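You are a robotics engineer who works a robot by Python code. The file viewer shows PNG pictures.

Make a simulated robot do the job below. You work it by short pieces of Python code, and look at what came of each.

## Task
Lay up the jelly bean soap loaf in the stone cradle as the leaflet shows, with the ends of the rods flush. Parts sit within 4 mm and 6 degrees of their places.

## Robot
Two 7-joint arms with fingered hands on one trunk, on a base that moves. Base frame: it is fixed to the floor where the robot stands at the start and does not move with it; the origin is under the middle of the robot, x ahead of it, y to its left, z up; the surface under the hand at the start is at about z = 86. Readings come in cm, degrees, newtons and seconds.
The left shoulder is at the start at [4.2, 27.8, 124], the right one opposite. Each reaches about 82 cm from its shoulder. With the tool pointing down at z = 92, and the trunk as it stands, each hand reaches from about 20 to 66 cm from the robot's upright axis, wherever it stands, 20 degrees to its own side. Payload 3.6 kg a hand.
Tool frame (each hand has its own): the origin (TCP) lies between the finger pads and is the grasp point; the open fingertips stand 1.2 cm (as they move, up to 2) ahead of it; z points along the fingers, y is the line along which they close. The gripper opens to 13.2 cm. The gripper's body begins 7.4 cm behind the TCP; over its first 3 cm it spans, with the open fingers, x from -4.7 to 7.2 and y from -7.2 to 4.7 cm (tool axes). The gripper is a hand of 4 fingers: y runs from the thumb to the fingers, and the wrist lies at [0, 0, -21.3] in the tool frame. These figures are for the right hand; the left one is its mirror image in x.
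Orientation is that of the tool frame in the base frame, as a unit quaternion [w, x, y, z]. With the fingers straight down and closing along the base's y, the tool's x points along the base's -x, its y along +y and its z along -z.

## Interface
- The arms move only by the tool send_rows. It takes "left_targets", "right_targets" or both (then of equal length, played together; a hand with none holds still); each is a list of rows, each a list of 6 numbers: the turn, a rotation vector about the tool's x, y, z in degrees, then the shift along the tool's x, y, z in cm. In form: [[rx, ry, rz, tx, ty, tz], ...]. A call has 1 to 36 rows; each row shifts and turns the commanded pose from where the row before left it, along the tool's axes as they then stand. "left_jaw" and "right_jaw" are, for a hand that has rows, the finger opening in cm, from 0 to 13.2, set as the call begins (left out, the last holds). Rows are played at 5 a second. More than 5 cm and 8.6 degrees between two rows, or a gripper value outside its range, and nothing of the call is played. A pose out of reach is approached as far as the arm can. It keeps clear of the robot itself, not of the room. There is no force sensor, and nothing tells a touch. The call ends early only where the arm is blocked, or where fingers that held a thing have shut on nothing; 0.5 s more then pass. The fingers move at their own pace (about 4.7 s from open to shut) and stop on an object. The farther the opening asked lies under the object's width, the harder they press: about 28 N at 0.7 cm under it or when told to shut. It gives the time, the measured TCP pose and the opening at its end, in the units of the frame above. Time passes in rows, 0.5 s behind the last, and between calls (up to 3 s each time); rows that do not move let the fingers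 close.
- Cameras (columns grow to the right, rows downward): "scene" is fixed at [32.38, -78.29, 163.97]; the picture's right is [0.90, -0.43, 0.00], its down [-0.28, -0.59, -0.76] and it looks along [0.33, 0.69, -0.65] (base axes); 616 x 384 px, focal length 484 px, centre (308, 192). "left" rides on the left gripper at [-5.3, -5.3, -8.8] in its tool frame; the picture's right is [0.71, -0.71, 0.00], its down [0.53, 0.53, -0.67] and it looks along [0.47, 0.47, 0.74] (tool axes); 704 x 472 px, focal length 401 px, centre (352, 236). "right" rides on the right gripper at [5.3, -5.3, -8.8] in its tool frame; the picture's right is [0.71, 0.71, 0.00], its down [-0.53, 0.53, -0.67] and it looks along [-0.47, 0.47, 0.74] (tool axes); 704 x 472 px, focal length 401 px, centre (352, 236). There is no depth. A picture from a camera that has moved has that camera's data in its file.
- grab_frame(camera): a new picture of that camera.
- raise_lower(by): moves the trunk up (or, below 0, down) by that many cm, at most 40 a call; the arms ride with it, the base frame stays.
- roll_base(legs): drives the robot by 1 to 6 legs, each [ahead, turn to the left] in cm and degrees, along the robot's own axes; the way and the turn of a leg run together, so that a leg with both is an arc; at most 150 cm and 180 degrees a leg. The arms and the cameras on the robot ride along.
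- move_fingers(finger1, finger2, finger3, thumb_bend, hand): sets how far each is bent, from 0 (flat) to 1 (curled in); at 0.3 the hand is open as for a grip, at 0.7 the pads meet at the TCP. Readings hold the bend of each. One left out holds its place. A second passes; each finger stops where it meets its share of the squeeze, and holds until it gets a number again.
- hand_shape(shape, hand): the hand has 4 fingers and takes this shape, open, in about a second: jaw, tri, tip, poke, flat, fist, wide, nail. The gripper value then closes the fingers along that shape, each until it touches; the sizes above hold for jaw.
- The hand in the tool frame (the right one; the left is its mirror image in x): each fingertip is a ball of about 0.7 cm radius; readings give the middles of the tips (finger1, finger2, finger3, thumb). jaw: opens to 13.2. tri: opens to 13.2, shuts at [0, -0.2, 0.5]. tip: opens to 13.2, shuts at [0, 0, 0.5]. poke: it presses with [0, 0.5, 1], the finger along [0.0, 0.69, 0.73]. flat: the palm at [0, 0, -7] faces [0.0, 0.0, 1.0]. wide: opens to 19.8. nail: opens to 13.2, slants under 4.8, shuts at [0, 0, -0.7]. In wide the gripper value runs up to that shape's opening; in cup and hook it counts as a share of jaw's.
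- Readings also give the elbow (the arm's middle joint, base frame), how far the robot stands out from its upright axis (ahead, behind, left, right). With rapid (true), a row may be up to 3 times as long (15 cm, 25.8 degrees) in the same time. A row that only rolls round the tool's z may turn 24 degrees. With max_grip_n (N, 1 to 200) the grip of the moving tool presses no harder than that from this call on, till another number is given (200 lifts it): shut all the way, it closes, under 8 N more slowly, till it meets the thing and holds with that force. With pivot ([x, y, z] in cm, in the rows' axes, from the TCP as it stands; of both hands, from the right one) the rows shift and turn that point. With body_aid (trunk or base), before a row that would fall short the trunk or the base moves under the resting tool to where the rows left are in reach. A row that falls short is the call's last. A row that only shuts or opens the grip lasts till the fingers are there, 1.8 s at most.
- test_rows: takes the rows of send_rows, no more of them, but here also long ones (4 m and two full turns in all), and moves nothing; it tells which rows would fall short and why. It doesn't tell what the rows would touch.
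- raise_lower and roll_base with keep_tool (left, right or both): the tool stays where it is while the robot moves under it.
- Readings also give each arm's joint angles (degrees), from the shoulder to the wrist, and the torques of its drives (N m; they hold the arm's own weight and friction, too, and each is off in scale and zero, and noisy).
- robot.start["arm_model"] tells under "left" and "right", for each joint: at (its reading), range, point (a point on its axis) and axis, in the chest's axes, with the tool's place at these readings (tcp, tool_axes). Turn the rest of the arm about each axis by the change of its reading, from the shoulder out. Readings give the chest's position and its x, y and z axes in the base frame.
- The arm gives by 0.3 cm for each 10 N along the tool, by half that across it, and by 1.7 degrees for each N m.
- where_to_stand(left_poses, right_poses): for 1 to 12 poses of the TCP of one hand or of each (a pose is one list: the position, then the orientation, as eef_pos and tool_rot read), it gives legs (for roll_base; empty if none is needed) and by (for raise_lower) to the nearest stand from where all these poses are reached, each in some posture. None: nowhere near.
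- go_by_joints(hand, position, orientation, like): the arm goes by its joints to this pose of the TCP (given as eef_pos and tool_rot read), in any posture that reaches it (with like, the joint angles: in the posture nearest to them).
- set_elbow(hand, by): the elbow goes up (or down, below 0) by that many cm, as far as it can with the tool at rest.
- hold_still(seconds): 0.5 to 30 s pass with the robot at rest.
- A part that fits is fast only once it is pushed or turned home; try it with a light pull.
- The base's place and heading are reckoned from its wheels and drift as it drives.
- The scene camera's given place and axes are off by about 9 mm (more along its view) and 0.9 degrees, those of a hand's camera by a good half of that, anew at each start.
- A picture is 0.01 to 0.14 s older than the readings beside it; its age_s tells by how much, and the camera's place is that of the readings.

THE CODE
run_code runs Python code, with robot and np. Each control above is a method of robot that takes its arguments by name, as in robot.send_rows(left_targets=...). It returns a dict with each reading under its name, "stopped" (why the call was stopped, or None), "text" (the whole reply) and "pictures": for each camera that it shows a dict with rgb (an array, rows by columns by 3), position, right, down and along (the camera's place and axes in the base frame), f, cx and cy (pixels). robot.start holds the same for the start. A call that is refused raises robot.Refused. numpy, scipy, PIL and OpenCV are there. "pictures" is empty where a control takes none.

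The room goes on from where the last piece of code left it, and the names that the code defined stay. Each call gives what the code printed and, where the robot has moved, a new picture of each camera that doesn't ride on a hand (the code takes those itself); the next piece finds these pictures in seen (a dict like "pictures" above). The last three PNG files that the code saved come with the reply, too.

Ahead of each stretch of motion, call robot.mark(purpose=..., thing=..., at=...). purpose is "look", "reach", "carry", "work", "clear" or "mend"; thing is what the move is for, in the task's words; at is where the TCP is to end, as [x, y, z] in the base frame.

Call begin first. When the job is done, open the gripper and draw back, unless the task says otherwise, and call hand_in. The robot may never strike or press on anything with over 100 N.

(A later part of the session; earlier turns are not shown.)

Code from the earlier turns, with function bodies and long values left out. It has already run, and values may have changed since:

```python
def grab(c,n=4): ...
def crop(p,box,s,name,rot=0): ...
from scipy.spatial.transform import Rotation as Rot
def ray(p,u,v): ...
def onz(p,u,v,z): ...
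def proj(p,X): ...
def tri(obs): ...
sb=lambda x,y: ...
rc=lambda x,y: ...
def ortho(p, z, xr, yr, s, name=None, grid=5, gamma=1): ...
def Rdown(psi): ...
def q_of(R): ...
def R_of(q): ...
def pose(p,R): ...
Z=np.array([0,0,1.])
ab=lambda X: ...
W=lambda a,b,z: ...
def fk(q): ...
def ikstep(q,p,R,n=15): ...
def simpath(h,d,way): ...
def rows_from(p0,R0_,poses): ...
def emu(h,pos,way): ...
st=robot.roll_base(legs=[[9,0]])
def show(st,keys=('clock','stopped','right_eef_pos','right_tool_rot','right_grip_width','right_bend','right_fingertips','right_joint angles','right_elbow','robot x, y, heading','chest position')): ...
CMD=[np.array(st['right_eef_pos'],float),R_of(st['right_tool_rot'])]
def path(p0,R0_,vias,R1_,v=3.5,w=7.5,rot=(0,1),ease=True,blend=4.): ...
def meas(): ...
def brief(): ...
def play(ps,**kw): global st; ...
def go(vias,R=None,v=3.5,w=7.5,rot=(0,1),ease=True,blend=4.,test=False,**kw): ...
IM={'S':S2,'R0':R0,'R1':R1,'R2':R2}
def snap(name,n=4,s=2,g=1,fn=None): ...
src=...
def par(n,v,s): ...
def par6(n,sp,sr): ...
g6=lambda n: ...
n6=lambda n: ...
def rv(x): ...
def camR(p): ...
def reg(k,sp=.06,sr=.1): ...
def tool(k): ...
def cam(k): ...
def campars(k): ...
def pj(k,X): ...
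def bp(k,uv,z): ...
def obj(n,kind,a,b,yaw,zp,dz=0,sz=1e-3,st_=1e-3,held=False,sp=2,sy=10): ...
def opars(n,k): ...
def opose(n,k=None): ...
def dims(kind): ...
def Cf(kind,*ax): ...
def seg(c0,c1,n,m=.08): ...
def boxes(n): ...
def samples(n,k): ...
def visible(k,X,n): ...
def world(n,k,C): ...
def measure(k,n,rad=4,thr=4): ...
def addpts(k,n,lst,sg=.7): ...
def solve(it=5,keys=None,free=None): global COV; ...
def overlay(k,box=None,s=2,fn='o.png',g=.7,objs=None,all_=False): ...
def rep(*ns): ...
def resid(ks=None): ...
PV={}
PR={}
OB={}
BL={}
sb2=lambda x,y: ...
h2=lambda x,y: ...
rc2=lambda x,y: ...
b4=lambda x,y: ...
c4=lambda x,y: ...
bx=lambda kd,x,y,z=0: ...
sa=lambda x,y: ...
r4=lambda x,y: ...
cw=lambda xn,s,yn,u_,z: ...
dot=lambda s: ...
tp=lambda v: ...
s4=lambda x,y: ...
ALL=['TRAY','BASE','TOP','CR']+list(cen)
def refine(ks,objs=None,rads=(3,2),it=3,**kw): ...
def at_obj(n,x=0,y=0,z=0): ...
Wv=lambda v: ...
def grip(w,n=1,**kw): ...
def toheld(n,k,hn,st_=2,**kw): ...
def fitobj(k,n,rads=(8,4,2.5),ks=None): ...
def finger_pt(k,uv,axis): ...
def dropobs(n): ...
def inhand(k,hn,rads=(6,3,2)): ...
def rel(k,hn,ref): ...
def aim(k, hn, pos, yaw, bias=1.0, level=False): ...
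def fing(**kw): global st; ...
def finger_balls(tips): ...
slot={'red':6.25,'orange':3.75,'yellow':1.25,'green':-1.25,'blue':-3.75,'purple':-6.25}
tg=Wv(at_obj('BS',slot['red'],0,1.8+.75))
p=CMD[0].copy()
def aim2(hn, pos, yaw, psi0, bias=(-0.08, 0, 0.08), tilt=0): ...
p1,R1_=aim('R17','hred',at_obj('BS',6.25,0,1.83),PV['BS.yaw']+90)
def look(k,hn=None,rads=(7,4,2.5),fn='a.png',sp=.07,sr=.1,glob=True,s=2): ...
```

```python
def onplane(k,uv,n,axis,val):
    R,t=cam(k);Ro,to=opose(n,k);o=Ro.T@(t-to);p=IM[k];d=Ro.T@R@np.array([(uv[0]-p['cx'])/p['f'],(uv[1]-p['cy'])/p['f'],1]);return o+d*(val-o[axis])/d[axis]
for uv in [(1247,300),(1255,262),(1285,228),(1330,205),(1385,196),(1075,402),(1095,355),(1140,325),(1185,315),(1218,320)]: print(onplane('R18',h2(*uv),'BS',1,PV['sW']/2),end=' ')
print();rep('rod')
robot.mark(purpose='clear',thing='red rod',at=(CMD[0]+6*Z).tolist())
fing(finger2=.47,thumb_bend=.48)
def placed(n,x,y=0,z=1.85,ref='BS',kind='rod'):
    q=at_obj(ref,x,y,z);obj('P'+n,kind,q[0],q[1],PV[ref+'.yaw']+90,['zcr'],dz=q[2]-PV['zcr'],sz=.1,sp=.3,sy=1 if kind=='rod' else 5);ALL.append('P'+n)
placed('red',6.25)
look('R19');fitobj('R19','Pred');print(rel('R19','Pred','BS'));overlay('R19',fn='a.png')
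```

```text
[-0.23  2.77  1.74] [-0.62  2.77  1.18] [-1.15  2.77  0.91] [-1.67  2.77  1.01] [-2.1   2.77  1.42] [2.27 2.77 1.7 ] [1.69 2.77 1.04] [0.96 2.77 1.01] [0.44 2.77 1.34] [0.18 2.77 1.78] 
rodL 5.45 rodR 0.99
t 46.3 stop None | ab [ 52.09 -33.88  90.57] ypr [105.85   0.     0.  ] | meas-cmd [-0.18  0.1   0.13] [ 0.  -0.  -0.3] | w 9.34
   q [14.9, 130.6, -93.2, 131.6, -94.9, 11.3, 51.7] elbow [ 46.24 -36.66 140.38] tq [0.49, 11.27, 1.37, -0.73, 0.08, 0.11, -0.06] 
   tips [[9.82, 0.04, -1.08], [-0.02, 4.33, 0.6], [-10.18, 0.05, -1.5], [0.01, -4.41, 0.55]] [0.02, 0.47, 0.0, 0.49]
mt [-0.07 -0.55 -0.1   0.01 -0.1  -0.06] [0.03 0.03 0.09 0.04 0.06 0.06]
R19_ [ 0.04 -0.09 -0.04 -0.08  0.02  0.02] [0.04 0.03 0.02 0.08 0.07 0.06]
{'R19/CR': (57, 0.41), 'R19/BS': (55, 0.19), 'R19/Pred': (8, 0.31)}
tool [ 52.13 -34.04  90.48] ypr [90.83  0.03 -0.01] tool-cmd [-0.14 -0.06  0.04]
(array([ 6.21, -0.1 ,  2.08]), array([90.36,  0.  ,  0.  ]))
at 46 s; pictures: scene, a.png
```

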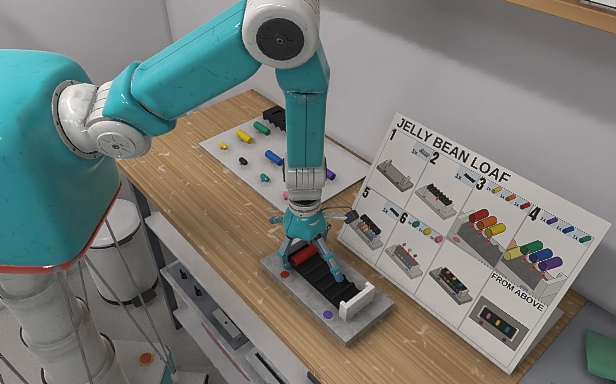

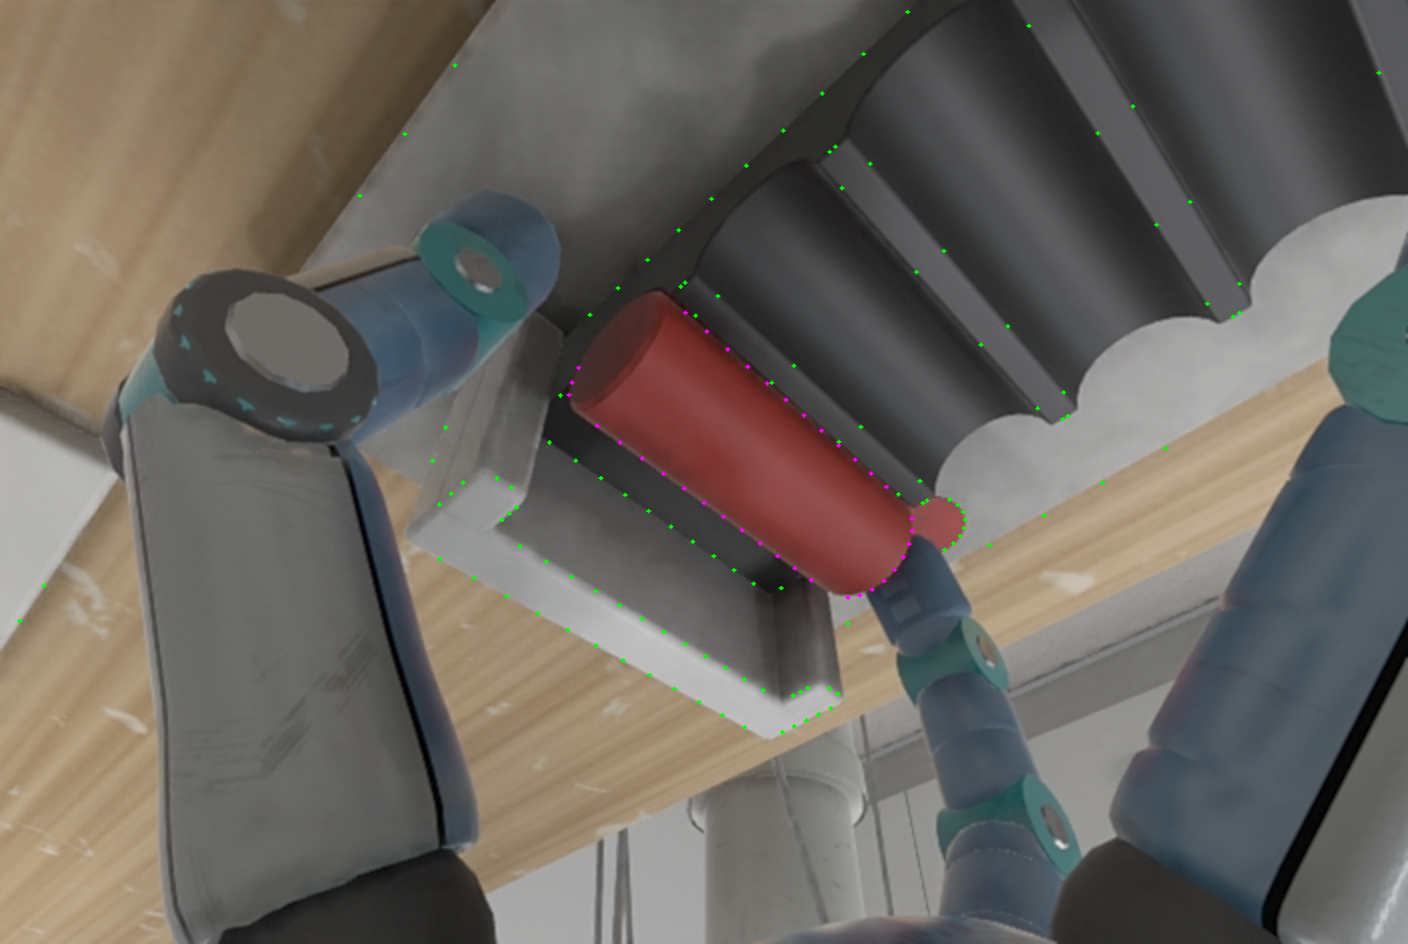

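```python
ALL.remove('Pred');dropobs('Pred');DONE=['Pred']
NI=[20]
def nk(): NI[0]+=1;return 'R%d'%NI[0]
def reach_rod(n,psi0=196,up=7.5,via=None):
    g=Wv(at_obj(n,0,0,.8)+[.08,0,0]);psi=psi0+(PV[n+'.yaw']-91)
    robot.mark(purpose='reach',thing=n+' rod',at=g.tolist())
    p=CMD[0].copy();vs=([p+up*Z] if up else [])+(via or [])+[g+8*Z,g+3*Z]
    ps=path(CMD[0],CMD[1],vs,Rdown(psi),3.5,7.5,(.1 if up else 0,.9));ps=ps[:-1]+path(ps[-2][0],ps[-2][1],[g],Rdown(psi),1.2)
    r=robot.test_rows(right_targets=rows_from(CMD[0],CMD[1],ps[:36]))
    if 'every row is in reach' not in r: print(r['text']);return None
    if not play(ps): return None
    k=nk();look(k,fn='b.png',s=1.3);d=opose(n)[0].T@(tool(k)[1]-at_obj(n));print('tool in rod frame',d)
    return k if abs(d[0])<.4 and abs(d[1])<.25 and abs(d[2]-.8)<.25 else None
def take_rod(n,k,tilt=0):
    fing(finger2=.57,thumb_bend=.552)
    ALL.remove(n);hn='h'+n;toheld(n,k,hn)
    k=nk();snap(k,s=0);reg(k);IM[k]['objs']=ALL+[hn];PR[hn+'.z']=(PV[hn+'.z'],.05);inhand(k,hn,(10,4,2))
    p1,R1_=aim2(hn,at_obj('BS',slot[n],0,2+3.2),PV['BS.yaw']+90,105.6,bias=(-.1,-.08,.05),tilt=tilt)
    robot.mark(purpose='carry',thing=n+' rod',at=(p1-3.2*Z).tolist())
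    p=CMD[0].copy();pre=[(p+z*Z,CMD[1]) for z in(.5,1.4)]
    ps=pre+path(pre[-1][0],CMD[1],[p+9*Z]+([W(58,-21,97.5)] if ab(p)[0]>72 else [])+[p1+3.5*Z,p1],R1_,3.5,7.5,(.1,.9))
    r=robot.test_rows(right_targets=rows_from(CMD[0],CMD[1],ps[:35]+[(p1-3.2*Z,R1_)]))
    if 'every row is in reach' not in r: print(r['text']);return None
    if not play(ps): return None
    k=nk();look(k,hn);print(rel(k,hn,'BS'));return k
def look(k,hn=None,rads=(7,4,2.5),fn='a.png',sp=.07,sr=.1,glob=True,s=1.6):
    snap(k,s=0);reg(k,sp,sr);IM[k]['objs']=ALL+DONE+([hn] if hn else [])
    loc=dict(keys=[(k,n) for n in ALL],free=lambda p:p.startswith(k+'_'))
    refine([k],objs=ALL,rads=rads,it=4,**loc)
    if glob: refine([k],objs=ALL,rads=(2.5,),it=3)
    rep('mt',k+'_');resid([k])
    if not glob:
        for n in ALL: BL.pop((k,n),None)
    if hn: inhand(k,hn)
    Rt,t=tool(k);print('tool',t,'ypr',Rot.from_matrix(Rt@np.diag([-1.,1,-1])).as_euler('ZYX',degrees=True),'tool-cmd',t-ab(CMD[0]))
    if fn: overlay(k,fn=fn,s=s)
k=reach_rod('orange')
if k: k=take_rod('orange',k)
```

```text
t 51.1 stop None | ab [ 69.24 -14.94  88.38] ypr [-164.26   -0.26    0.2 ] | meas-cmd [ 0.05 -0.02 -0.01] [-0.26  0.19 -0.36] | w 9.35
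   q [30.8, 98.7, -63.2, 105.7, -88.8, 54.9, -28.8] elbow [ 55.71 -34.44 126.37] tq [6.96, 11.51, 5.76, -1.06, 0.04, -0.08, -0.09] 
   tips [[9.82, 0.04, -1.08], [0.05, 4.42, 0.64], [-10.18, 0.05, -1.5], [0.01, -4.41, 0.55]] [0.02, 0.47, 0.0, 0.49]
mt [-0.06 -0.57 -0.11 -0.02 -0.14 -0.04] [0.02 0.02 0.09 0.04 0.05 0.05]
R21_ [-0.01  0.05  0.   -0.07  0.16  0.04] [0.04 0.04 0.02 0.08 0.07 0.07]
{'R21/TRAY': (8, 1.87), 'R21/CR': (4, 1.32), 'R21/orange': (42, 0.31), 'R21/purple': (33, 0.19), 'R21/bpink': (29, 0.4), 'R21/bteal': (5, 0.31)}
tool [ 69.19 -15.    88.34] ypr [-179.09   -0.38    0.19] tool-cmd [-0.01 -0.08 -0.05]
tool in rod frame [-0.05 -0.08  0.73]
t 52.4 stop None | ab [ 69.24 -14.95  88.39] ypr [-164.26   -0.26    0.2 ] | meas-cmd [ 0.05 -0.03  0.  ] [-0.26  0.19 -0.36] | w 8.97
   q [30.8, 98.8, -63.2, 105.8, -88.8, 54.9, -28.8] elbow [ 55.71 -34.44 126.37] tq [7.61, 11.37, 6.04, -0.59, 0.01, 0.03, -0.07] 
   tips [[9.82, 0.04, -1.08], [-0.07, 3.43, 0.6], [-10.18, 0.05, -1.5], [-0.04, -3.3, 0.52]] [0.02, 0.53, 0.0, 0.54]
inhand 35 0.23 horange a 0.04(0.02) b -0.00(0.02) yaw -89.92(0.42) z -0.67(0.03) p -0.35(0.71)
t 57.1 stop None | ab [ 51.8  -36.65  93.8 ] ypr [105.44  -0.14  -0.18] | meas-cmd [-0.11 -0.04 -0.04] [ 0.18 -0.14  0.12] | w 8.89
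   q [23.9, 138.6, -102.0, 130.5, -65.4, 15.4, 17.3] elbow [ 42.74 -36.62 142.65] tq [-1.05, 9.8, 1.51, -1.58, 0.01, 0.1, -0.11] 
   tips [[9.82, 0.04, -1.08], [-0.1, 3.49, 0.59], [-10.18, 0.05, -1.5], [0.01, -3.16, 0.42]] [0.02, 0.53, 0.0, 0.55]
mt [-0.06 -0.58 -0.11 -0.02 -0.12 -0.03] [0.02 0.02 0.09 0.04 0.05 0.05]
R23_ [ 0.02  0.01  0.04 -0.05  0.06  0.01] [0.03 0.03 0.02 0.06 0.08 0.04]
{'R23/TRAY': (8, 0.38), 'R23/CR': (60, 0.27), 'R23/BS': (47, 0.18)}
inhand 31 0.4 horange a 0.07(0.02) b 0.20(0.03) yaw -89.82(0.47) z -0.64(0.03) p -1.35(0.79)
tool [ 51.83 -36.72  93.84] ypr [90.47 -0.13 -0.05] tool-cmd [-0.08 -0.11 -0.  ]
(array([3.76, 0.18, 5.17]), array([-89.73,  -1.4 ,   0.13]))
at 57 s; pictures: scene, b.png, a.png
```

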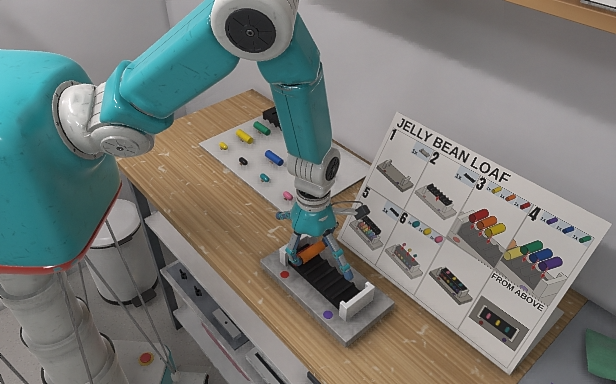

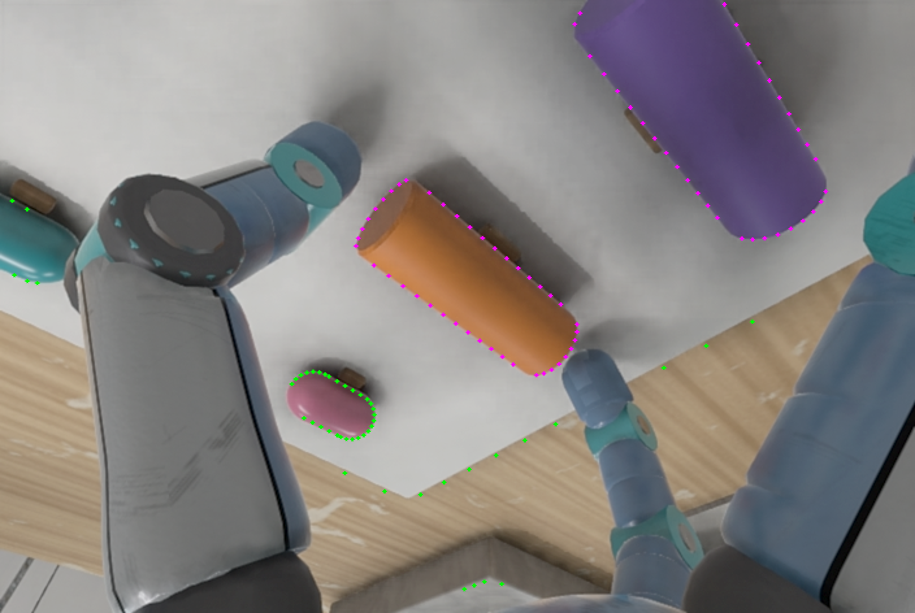

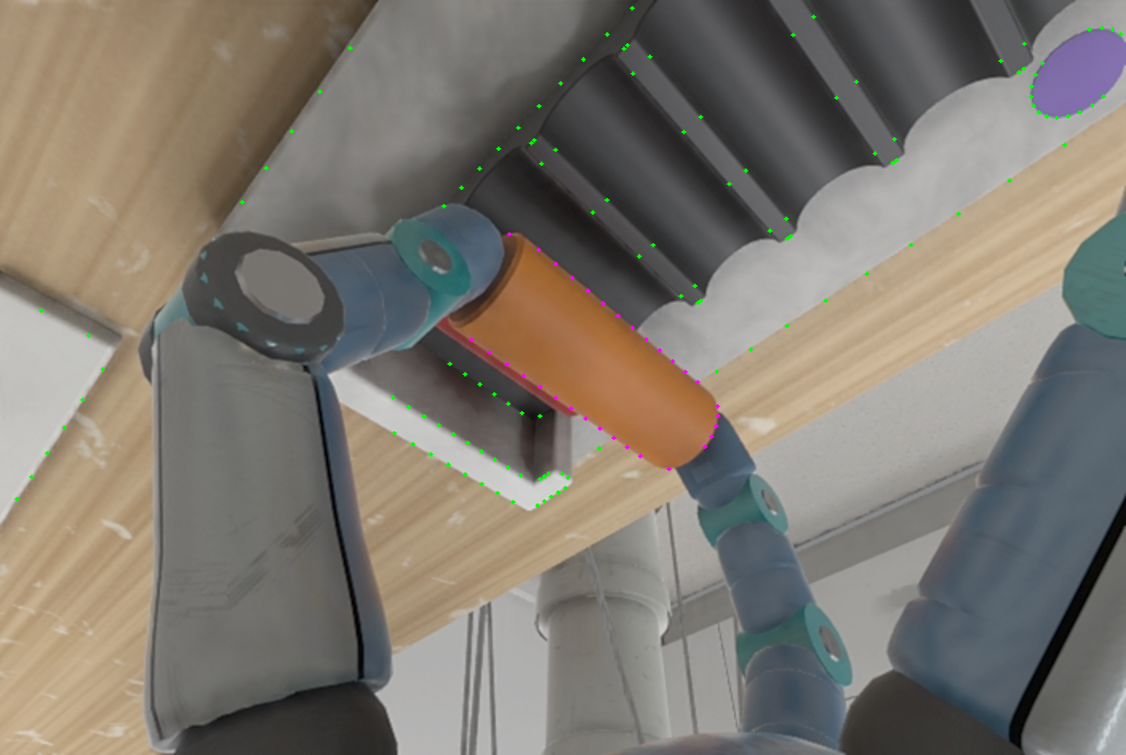

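```python
def seat_rod(n,k):
    hn='h'+n
    p1,R1_=aim(k,hn,at_obj('BS',slot[n],0,1.95),PV['BS.yaw']+90)
    p1=p1+Wv([.02,0,-.03])
    if not go([p1+2*Z,p1],R1_,v=1.0,blend=.8): return False
    k=nk();look(k,hn,fn='b.png',s=1.3,glob=False);d,e=rel(k,hn,'BS');print(d,e)
    if abs(d[0]-slot[n])>.25 or abs(d[1])>.2 or d[2]>2.25: return False
    robot.mark(purpose='clear',thing=n+' rod',at=(CMD[0]+7*Z).tolist())
    fing(finger2=.475,thumb_bend=.48)
    placed(n,slot[n],z=2.0);ALL.remove('P'+n);DONE.append('P'+n);PR['P'+n+'.z']=(2.0,.03)
    k=nk();look(k,fn=None,glob=False);fitobj(k,'P'+n);dropobs('P'+n);print('PLACED',rel(k,'P'+n,'BS'));overlay(k,fn='a.png',s=1.6);return True
for n in list(OB): BL.pop(('R21',n),None)
print(seat_rod('orange',k))
```

```text
t 58.5 stop None | ab [ 52.03 -36.74  90.71] ypr [105.11  -0.23  -0.11] | meas-cmd [-0.08 -0.12  0.12] [ 0.25 -0.05  0.07] | w 8.89
   q [14.9, 131.3, -97.3, 128.3, -72.2, 8.4, 26.9] elbow [ 46.45 -36.66 140.35] tq [0.14, 10.38, 0.89, -0.82, 0.04, 0.14, -0.05] 
   tips [[9.82, 0.04, -1.08], [-0.1, 3.49, 0.59], [-10.18, 0.05, -1.5], [0.01, -3.16, 0.42]] [0.02, 0.53, 0.0, 0.55]
mt [-0.06 -0.58 -0.11 -0.02 -0.12 -0.03] [0.02 0.02 0.09 0.04 0.05 0.05]
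R24_ [ 0.04  0.08 -0.01 -0.06  0.02  0.02] [0.01 0.   0.01 0.06 0.08 0.04]
{'R24/TRAY': (4, 0.06), 'R24/CR': (40, 0.53), 'R24/BS': (43, 0.21)}
inhand 16 0.11 horange a 0.18(0.03) b 0.36(0.09) yaw -89.12(1.18) z -0.72(0.05) p 0.47(1.68)
tool [ 52.01 -36.71  90.62] ypr [90.   -0.02  0.09] tool-cmd [-0.11 -0.1   0.03]
[3.88 0.17 1.87] [-89.51   0.56   0.02]
t 59.4 stop None | ab [ 52.05 -36.63  90.59] ypr [105.11  -0.23  -0.11] | meas-cmd [-0.06 -0.02  0.  ] [ 0.25 -0.05  0.07] | w 9.33
   q [14.7, 131.2, -97.2, 128.3, -72.4, 8.3, 27.0] elbow [ 46.16 -36.64 140.38] tq [-0.81, 11.63, 0.94, -1.19, 0.05, 0.04, -0.12] 
   tips [[9.82, 0.04, -1.08], [-0.01, 4.29, 0.71], [-10.18, 0.05, -1.5], [0.05, -4.28, 0.49]] [0.02, 0.48, 0.0, 0.47]
mt [-0.06 -0.58 -0.11 -0.02 -0.12 -0.03] [0.02 0.02 0.09 0.04 0.05 0.05]
R25_ [-0.03 -0.05 -0.07 -0.05  0.01 -0.02] [0.01 0.   0.01 0.06 0.07 0.04]
{'R25/TRAY': (4, 0.13), 'R25/CR': (42, 0.51), 'R25/BS': (47, 0.18)}
tool [ 51.97 -36.69  90.53] ypr [89.96 -0.06  0.08] tool-cmd [-0.15 -0.07 -0.06]
PLACED (array([ 3.74, -0.01,  2.04]), array([89.94,  0.  ,  0.  ]))
True
at 59 s; pictures: scene, b.png, a.png
```

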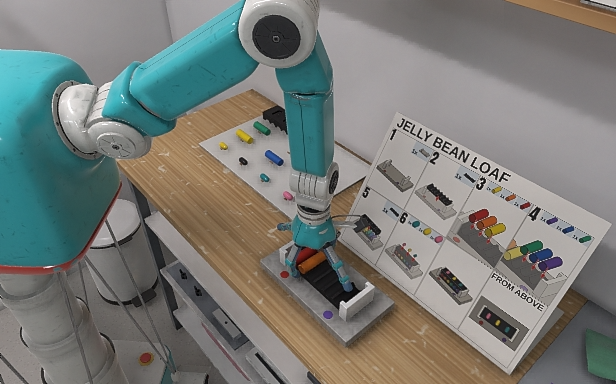

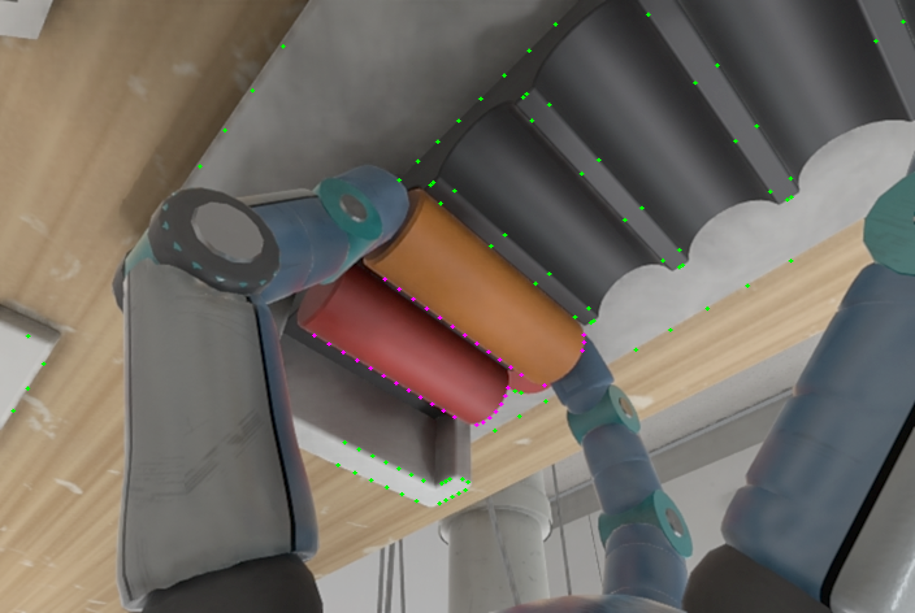

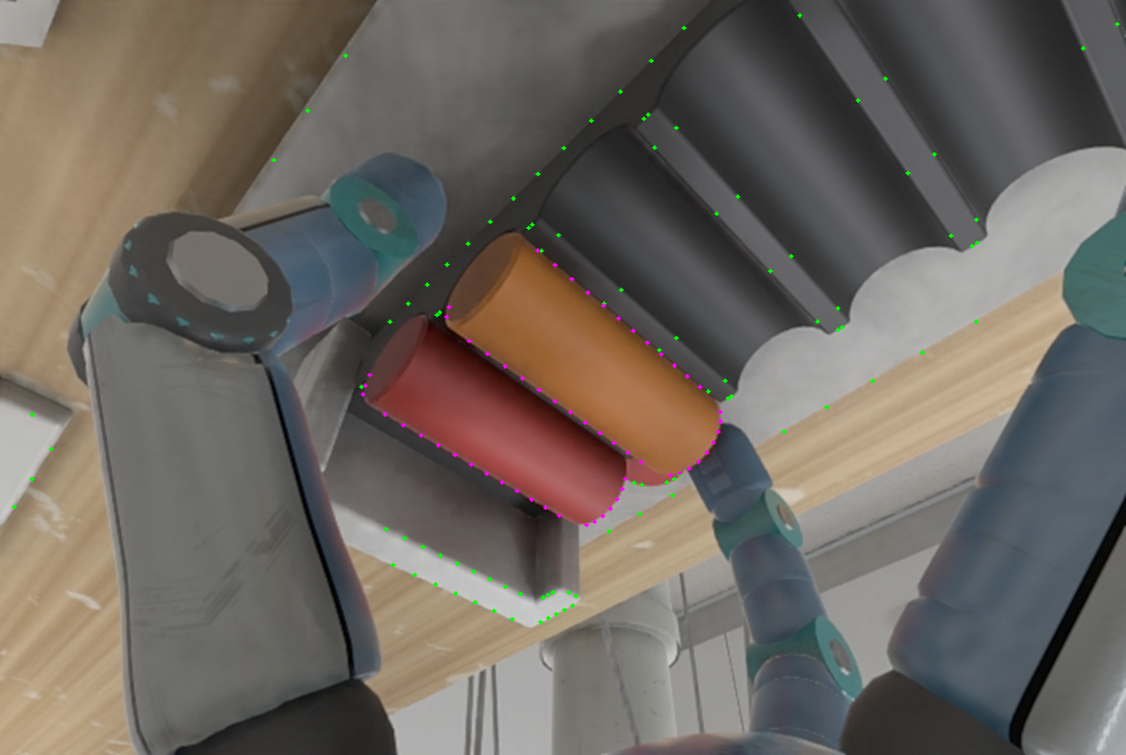

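```python
exec(src[src.index('def visible'):src.index('def world')].replace('[0,0,.3]','[0,0,.85]'))
def reach_rod(n,psi0=196,up=7.5,via=None,h=.85):
    g=Wv(at_obj(n,0,0,h)+[.04,0.03,0]);psi=psi0+.3+(PV[n+'.yaw']-91)
    robot.mark(purpose='reach',thing=n+' rod',at=g.tolist())
    p=CMD[0].copy();vs=([p+up*Z] if up else [])+(via or [])+[g+8*Z,g+3*Z]
    ps=path(CMD[0],CMD[1],vs,Rdown(psi),3.5,7.5,(.1 if up else 0,.9));ps=ps[:-1]+path(ps[-2][0],ps[-2][1],[g],Rdown(psi),1.2)
    r=robot.test_rows(right_targets=rows_from(CMD[0],CMD[1],ps[:35]+ps[-1:]))
    if 'every row is in reach' not in r: print(r['text']);return None
    if not play(ps): return None
    k=nk();look(k,fn='b.png',s=1.3);d=opose(n)[0].T@(tool(k)[1]-at_obj(n));print('tool in rod frame',d)
    return k if abs(d[0])<.4 and abs(d[1])<.25 and abs(d[2]-h)<.25 else None
def wall_clear(hn,x,tilt):
    p1,R1_=aim2(hn,at_obj('BS',x,0,1.97),PV['BS.yaw']+90,105.6,bias=(0,0,0),tilt=tilt);out=[]
    for i in(0,2):
        B=finger_balls([st['right_fingertips'][i]]);Ro,to=opose('CR');X=(ab(R1_.apply(B[:,:3])+p1)-to)@Ro
        out.append(min((np.linalg.norm(X-np.clip(X,lo,hi),axis=1)-B[:,3]+.1).min() for lo,hi in boxes('CR')))
    return out
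def take_rod(n,k):
    fing(finger2=.57,thumb_bend=.552,finger1=0,finger3=0)
    ALL.remove(n);hn='h'+n;toheld(n,k,hn)
    k=nk();snap(k,s=0);reg(k);IM[k]['objs']=ALL+[hn];PR[hn+'.z']=(PV[hn+'.z'],.05);inhand(k,hn,(10,4,2))
    tp_=st['right_fingertips']
    if not 6.3<tp_[1][1]-tp_[3][1]<6.9: print('grip?');return None
    return carry_rod(n)
def carry_rod(n):
    hn='h'+n;tilt=max(np.arange(-7,7.1,.5),key=lambda t:min(min(wall_clear(hn,slot[n],t)),.7)-abs(t)*1e-3);print('tilt',tilt,wall_clear(hn,slot[n],tilt))
    p1,R1_=aim2(hn,at_obj('BS',slot[n],-.12,2+3.2),PV['BS.yaw']+90,105.6,bias=(-.1,-.08,.05),tilt=tilt)
    robot.mark(purpose='carry',thing=n+' rod',at=(p1-3.2*Z).tolist())
    p=CMD[0].copy();pre=[(p+z*Z,CMD[1]) for z in(.5,1.4)]
    ps=pre+path(pre[-1][0],CMD[1],[p+9*Z]+([W(58,-21,97.5)] if ab(p)[0]>72 and ab(p)[1]<0 else [])+[p1+3.5*Z,p1],R1_,3.5,7.5,(.1,.9))
    r=robot.test_rows(right_targets=rows_from(CMD[0],CMD[1],ps[:35]+[(p1-3.2*Z,R1_)]))
    if 'every row is in reach' not in r: print(r['text']);return None
    if not play(ps): return None
    k=nk();look(k,hn);print(rel(k,hn,'BS'));return k
k=reach_rod('yellow',h=1.1)
if k: k=take_rod('yellow',k)
```

```text
t 64.9 stop None | ab [68.58 10.96 88.8 ] ypr [-163.32    0.11    0.02] | meas-cmd [-0.02 -0.1   0.09] [ 0.02 -0.11  0.1 ] | w 9.33
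   q [50.8, 57.4, -55.6, 84.9, -105.6, 83.0, -11.9] elbow [ 60.2  -16.51 114.43] tq [14.91, 7.52, 6.86, 1.0, -0.03, -0.04, -0.1] 
   tips [[9.82, 0.04, -1.08], [0.02, 4.47, 0.52], [-10.18, 0.05, -1.5], [0.05, -4.28, 0.49]] [0.02, 0.47, 0.0, 0.48]
mt [-0.06 -0.57 -0.11 -0.01 -0.14 -0.01] [0.02 0.02 0.09 0.04 0.05 0.05]
R26_ [-0.01  0.03 -0.05 -0.04  0.14 -0.05] [0.04 0.04 0.02 0.06 0.06 0.05]
{'R26/TRAY': (12, 0.77), 'R26/blue': (17, 0.17), 'R26/green': (32, 0.23), 'R26/yellow': (42, 0.31), 'R26/bblack': (34, 0.29), 'R26/byellow': (20, 0.29)}
tool [68.56 11.06 88.68] ypr [-178.38   -0.18    0.05] tool-cmd [-0.04 -0.01 -0.03]
tool in rod frame [0.01 0.01 1.08]
t 66.1 stop None | ab [68.58 10.94 88.81] ypr [-163.32    0.11    0.02] | meas-cmd [-0.03 -0.12  0.1 ] [ 0.02 -0.11  0.1 ] | w 8.95
   q [50.8, 57.4, -55.6, 85.0, -105.6, 83.0, -11.9] elbow [ 60.68 -16.35 114.45] tq [15.99, 8.03, 7.06, 0.8, 0.03, 0.1, -0.09] 
   tips [[9.82, 0.04, -1.08], [-0.03, 3.36, 0.63], [-10.18, 0.05, -1.5], [0.02, -3.21, 0.65]] [0.02, 0.53, 0.0, 0.55]
inhand 31 0.16 hyellow a -0.02(0.02) b 0.07(0.02) yaw -90.65(0.42) z -1.03(0.03) p -0.24(0.76)
tilt 6.0 [np.float64(0.45933384938167887), np.float64(0.4015184811535042)]
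t 71.4 stop None | ab [ 52.08 -38.98  94.26] ypr [105.95   6.17  -0.2 ] | meas-cmd [-0.04 -0.03  0.05] [-0.11 -0.24 -0.04] | w 8.89
   q [17.8, 138.3, -97.8, 130.2, -80.1, 15.5, 32.4] elbow [ 43.57 -35.51 143.16] tq [-0.82, 9.83, 1.56, -1.16, 0.0, 0.02, -0.07] 
   tips [[9.82, 0.04, -1.08], [-0.04, 3.4, 0.59], [-10.18, 0.05, -1.5], [0.0, -3.13, 0.4]] [0.02, 0.53, 0.0, 0.54]
mt [-0.06 -0.56 -0.11  0.01 -0.14 -0.01] [0.02 0.02 0.08 0.03 0.05 0.05]
R28_ [-0.   -0.03 -0.06 -0.08  0.04 -0.05] [0.03 0.03 0.02 0.06 0.07 0.05]
{'R28/TRAY': (3, 0.08), 'R28/CR': (79, 0.19), 'R28/BS': (48, 0.14)}
inhand 29 0.33 hyellow a 0.01(0.02) b 0.19(0.02) yaw -90.46(0.43) z -1.03(0.03) p -1.20(0.83)
tool [ 52.1  -39.08  94.17] ypr [90.95  6.08 -0.03] tool-cmd [-0.01 -0.13 -0.05]
(array([ 1.22, -0.09,  5.1 ]), array([-89.74,  -1.27,  -6.08]))
at 71 s; pictures: scene, b.png, a.png
```

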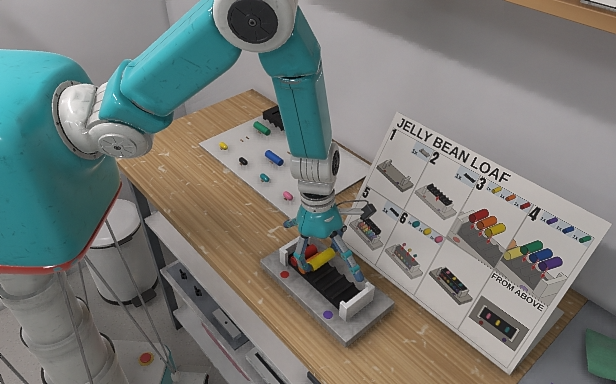

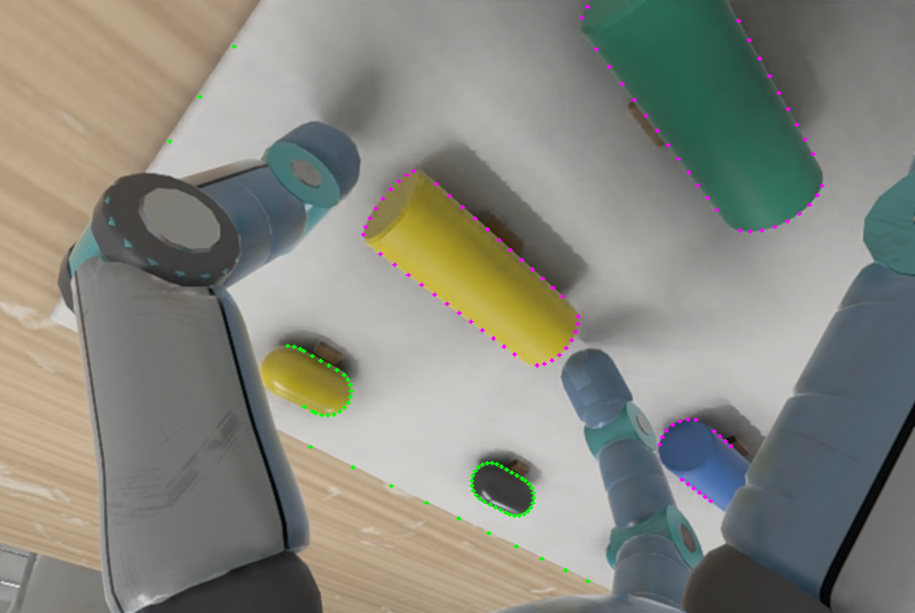

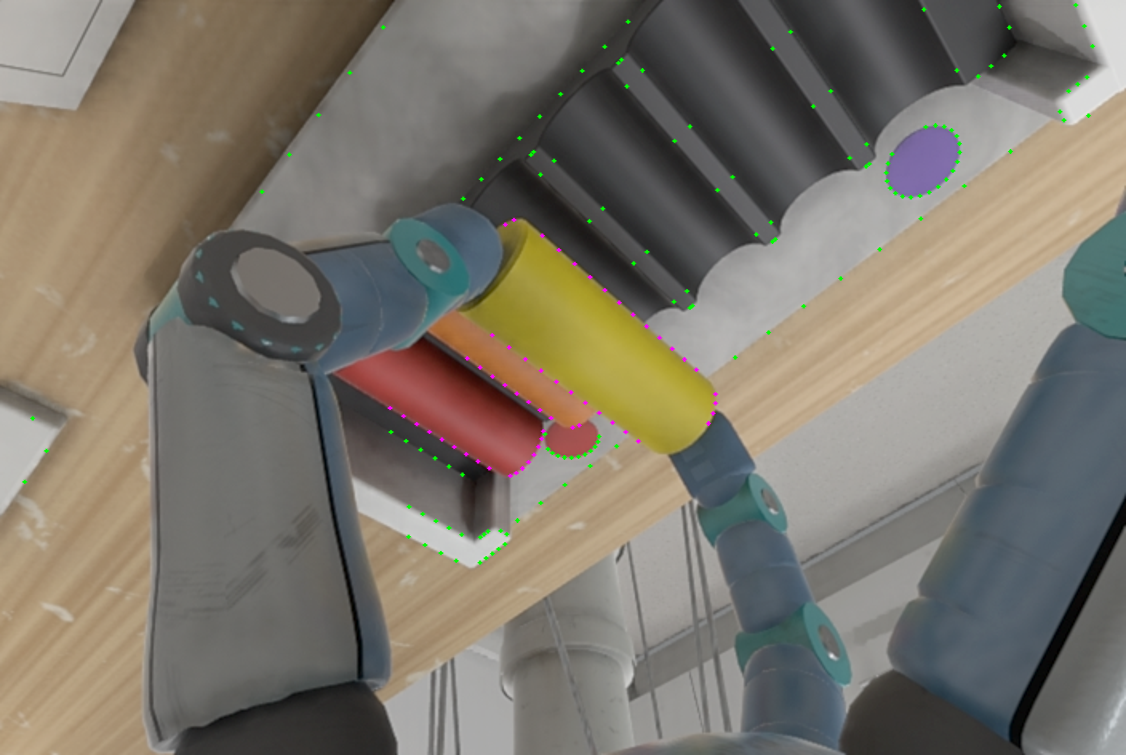

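```python
print(seat_rod('yellow',k))
```

```text
t 72.4 stop None | ab [ 52.08 -38.98  91.12] ypr [105.95   6.08  -0.13] | meas-cmd [ 0.03 -0.05  0.09] [-0.04 -0.15  0.22] | w 8.89
   q [13.4, 131.8, -96.3, 128.5, -97.8, 11.8, 51.2] elbow [ 46.33 -36.53 140.83] tq [0.16, 11.26, 1.1, -0.97, 0.08, 0.25, -0.08] 
   tips [[9.82, 0.04, -1.08], [-0.04, 3.4, 0.59], [-10.18, 0.05, -1.5], [0.0, -3.13, 0.4]] [0.02, 0.53, 0.0, 0.54]
mt [-0.06 -0.56 -0.11  0.01 -0.14 -0.01] [0.02 0.02 0.08 0.03 0.05 0.05]
R29_ [-0.08 -0.04  0.05  0.03 -0.    0.12] [0.01 0.   0.01 0.05 0.07 0.04]
{'R29/CR': (59, 0.38), 'R29/BS': (45, 0.16)}
inhand 29 0.53 hyellow a -0.01(0.02) b 0.16(0.02) yaw -90.21(0.46) z -0.97(0.03) p -0.77(0.88)
tool [ 51.97 -39.04  91.11] ypr [90.94  6.02 -0.  ] tool-cmd [-0.07 -0.12  0.08]
[1.25 0.01 2.11] [-89.55  -0.79  -6.02]
t 73.4 stop None | ab [ 52.09 -38.96  91.14] ypr [105.95   6.08  -0.13] | meas-cmd [ 0.05 -0.04  0.11] [-0.04 -0.15  0.22] | w 9.33
   q [13.5, 131.8, -96.3, 128.6, -97.8, 11.8, 51.3] elbow [ 46.33 -36.53 140.83] tq [-0.03, 11.49, 0.85, -1.04, 0.04, 0.19, -0.06] 
   tips [[9.82, 0.04, -1.08], [0.08, 4.32, 0.56], [-10.18, 0.05, -1.5], [0.0, -4.29, 0.54]] [0.02, 0.48, 0.0, 0.48]
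mt [-0.06 -0.56 -0.11  0.01 -0.14 -0.01] [0.02 0.02 0.08 0.03 0.05 0.05]
R30_ [-0.08 -0.05  0.01 -0.   -0.02  0.11] [0.01 0.   0.01 0.05 0.07 0.04]
{'R30/CR': (58, 0.4), 'R30/BS': (49, 0.16)}
tool [ 51.98 -39.03  91.1 ] ypr [90.94  6.05 -0.07] tool-cmd [-0.06 -0.1   0.06]
PLACED (array([ 1.25, -0.05,  2.06]), array([90.22,  0.  ,  0.  ]))
True
at 73 s; pictures: scene, b.png, a.png
```

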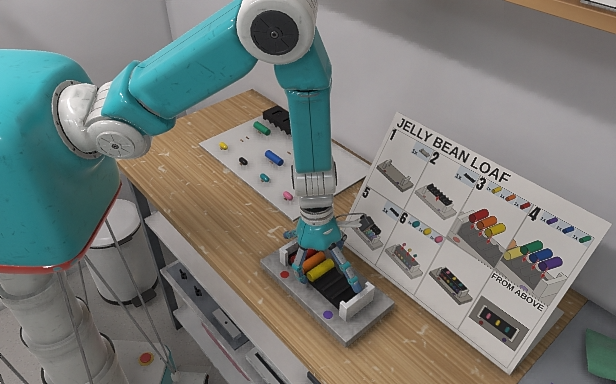

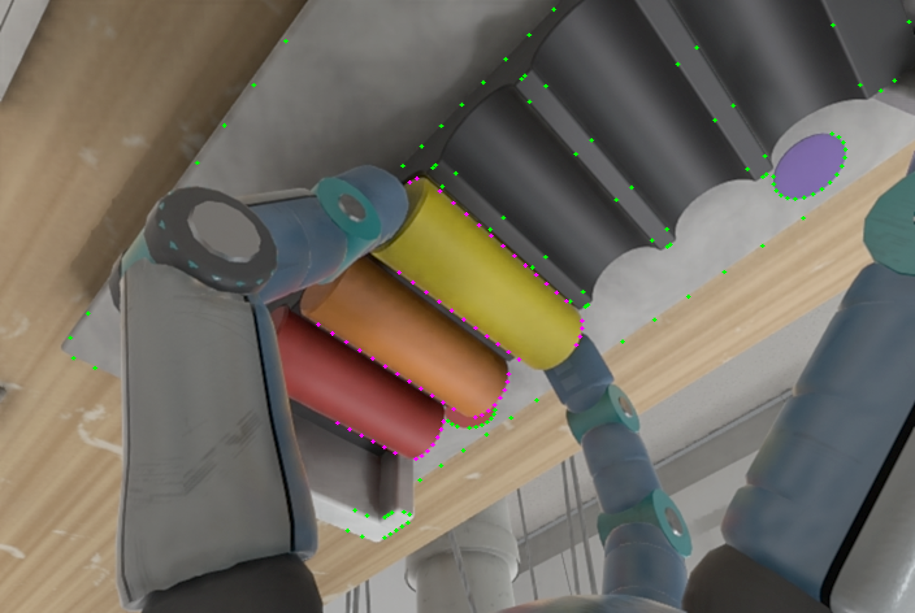

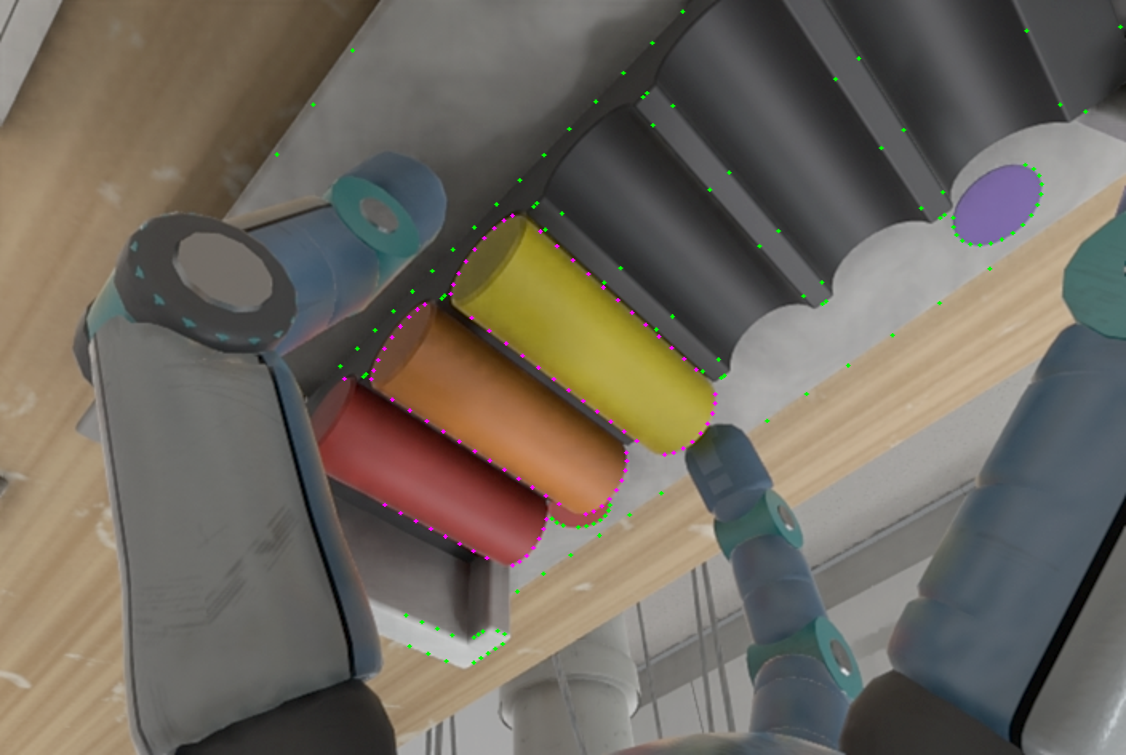

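```python
def reach_rod(n,psi0=196,up=7.5,via=None,h=.85,tilt=0):
    R=Rdown(psi0+.3+(PV[n+'.yaw']-91))*Rot.from_euler('y',tilt,degrees=True)
    g=Wv(at_obj(n)+[.04,0.03,0])-R.apply([0,0,h])
    robot.mark(purpose='reach',thing=n+' rod',at=g.tolist())
    p=CMD[0].copy();vs=([p+up*Z] if up else [])+(via or [])+[g+8*Z,g+3*Z]
    ps=path(CMD[0],CMD[1],vs,R,3.7,7.5,(.1 if up else 0,.9));ps=ps[:-1]+path(ps[-2][0],ps[-2][1],[g],R,1.2)
    r=robot.test_rows(right_targets=rows_from(CMD[0],CMD[1],ps[:35]+ps[-1:]))
    if 'every row is in reach' not in r: print(r['text']);return None
    if not play(ps): return None
    k=nk();look(k,fn='b.png',s=1.3);d=opose(n)[0].T@(tool(k)[1]-at_obj(n));print('tool in rod frame',d)
    return k if abs(d[0])<.4 and abs(d[1])<.25 and abs(d[2]-h)<.25 else None
def take_rod(n,k):
    fing(finger2=.57,thumb_bend=.552)
    ALL.remove(n);hn='h'+n;toheld(n,k,hn)
    k=nk();snap(k,s=0);reg(k);IM[k]['objs']=ALL+[hn];PR[hn+'.z']=(PV[hn+'.z'],.05);inhand(k,hn,(10,4,2))
    tp_=st['right_fingertips']
    if not 6.3<tp_[1][1]-tp_[3][1]<6.9: print('grip?');return None
    return carry_rod(n)
k=reach_rod('green',h=1.1,tilt=3)
if k: k=take_rod('green',k)
```

```text
t 78.8 stop None | ab [74.35 11.25 89.07] ypr [-163.54    2.89    0.07] | meas-cmd [-0.2   0.06  0.38] [-0.1   0.09  0.14] | w 9.33
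   q [52.6, 54.3, -52.7, 71.9, -108.7, 83.0, -21.9] elbow [ 60.58 -14.98 114.05] tq [16.02, 7.57, 6.19, 0.72, -0.08, -0.04, -0.08] 
   tips [[9.82, 0.04, -1.08], [0.0, 4.5, 0.56], [-10.18, 0.05, -1.5], [0.0, -4.29, 0.54]] [0.02, 0.47, 0.0, 0.48]
mt [-0.06 -0.56 -0.11  0.01 -0.15 -0.01] [0.02 0.02 0.08 0.03 0.05 0.05]
R31_ [-0.   -0.02 -0.09  0.04  0.07  0.02] [0.04 0.04 0.02 0.06 0.07 0.04]
{'R31/TRAY': (9, 1.14), 'R31/TOP': (24, 0.15), 'R31/blue': (24, 0.11), 'R31/green': (42, 0.25), 'R31/bteal': (10, 0.96), 'R31/bblack': (34, 0.35)}
tool [74.45 11.08 88.84] ypr [-178.53    2.89    0.17] tool-cmd [-0.09 -0.1   0.15]
tool in rod frame [-0.08  0.12  1.24]
t 80.0 stop None | ab [74.34 11.24 89.08] ypr [-163.67    2.88    0.07] | meas-cmd [-0.21  0.05  0.39] [-0.1   0.09  0.01] | w 8.94
   q [52.6, 54.3, -52.7, 71.9, -108.7, 83.0, -21.8] elbow [ 60.58 -14.98 114.05] tq [16.77, 8.35, 6.67, 0.55, 0.03, 0.03, -0.07] 
   tips [[9.82, 0.04, -1.08], [-0.02, 3.55, 0.61], [-10.18, 0.05, -1.5], [-0.02, -3.24, 0.59]] [0.02, 0.53, 0.0, 0.55]
inhand 35 0.28 hgreen a -0.06(0.02) b 0.11(0.02) yaw -90.34(0.42) z -1.17(0.03) p -0.32(0.75)
tilt -2.0 [np.float64(0.36384908133768046), np.float64(0.35103225347659583)]
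t 85.8 stop None | ab [ 52.19 -41.53  94.47] ypr [105.85  -2.22   0.1 ] | meas-cmd [0.01 0.02 0.1 ] [0.19 0.16 0.15] | w 8.91
   q [35.4, 140.7, -114.9, 120.6, -44.6, 22.5, -11.9] elbow [ 39.92 -39.04 141.79] tq [-2.65, 8.89, 2.32, -1.38, -0.03, 0.02, -0.01] 
   tips [[9.82, 0.04, -1.08], [-0.02, 3.55, 0.61], [-10.18, 0.05, -1.5], [-0.05, -3.13, 0.53]] [0.02, 0.53, 0.0, 0.55]
mt [-0.05 -0.56 -0.13  0.01 -0.14 -0.01] [0.02 0.02 0.08 0.03 0.05 0.04]
R33_ [-0.04 -0.12  0.07 -0.07 -0.01  0.08] [0.03 0.03 0.02 0.05 0.07 0.04]
{'R33/TRAY': (8, 0.09), 'R33/CR': (91, 0.21), 'R33/BS': (44, 0.23)}
inhand 32 0.25 hgreen a -0.04(0.02) b 0.13(0.02) yaw -90.06(0.42) z -1.20(0.03) p -0.93(0.79)
tool [ 52.15 -41.7   94.54] ypr [90.9  -2.14  0.25] tool-cmd [-0.03 -0.15  0.17]
(array([-1.31, -0.16,  5.28]), array([-89.54,  -0.67,   2.14]))
at 86 s; pictures: scene, b.png, a.png
```

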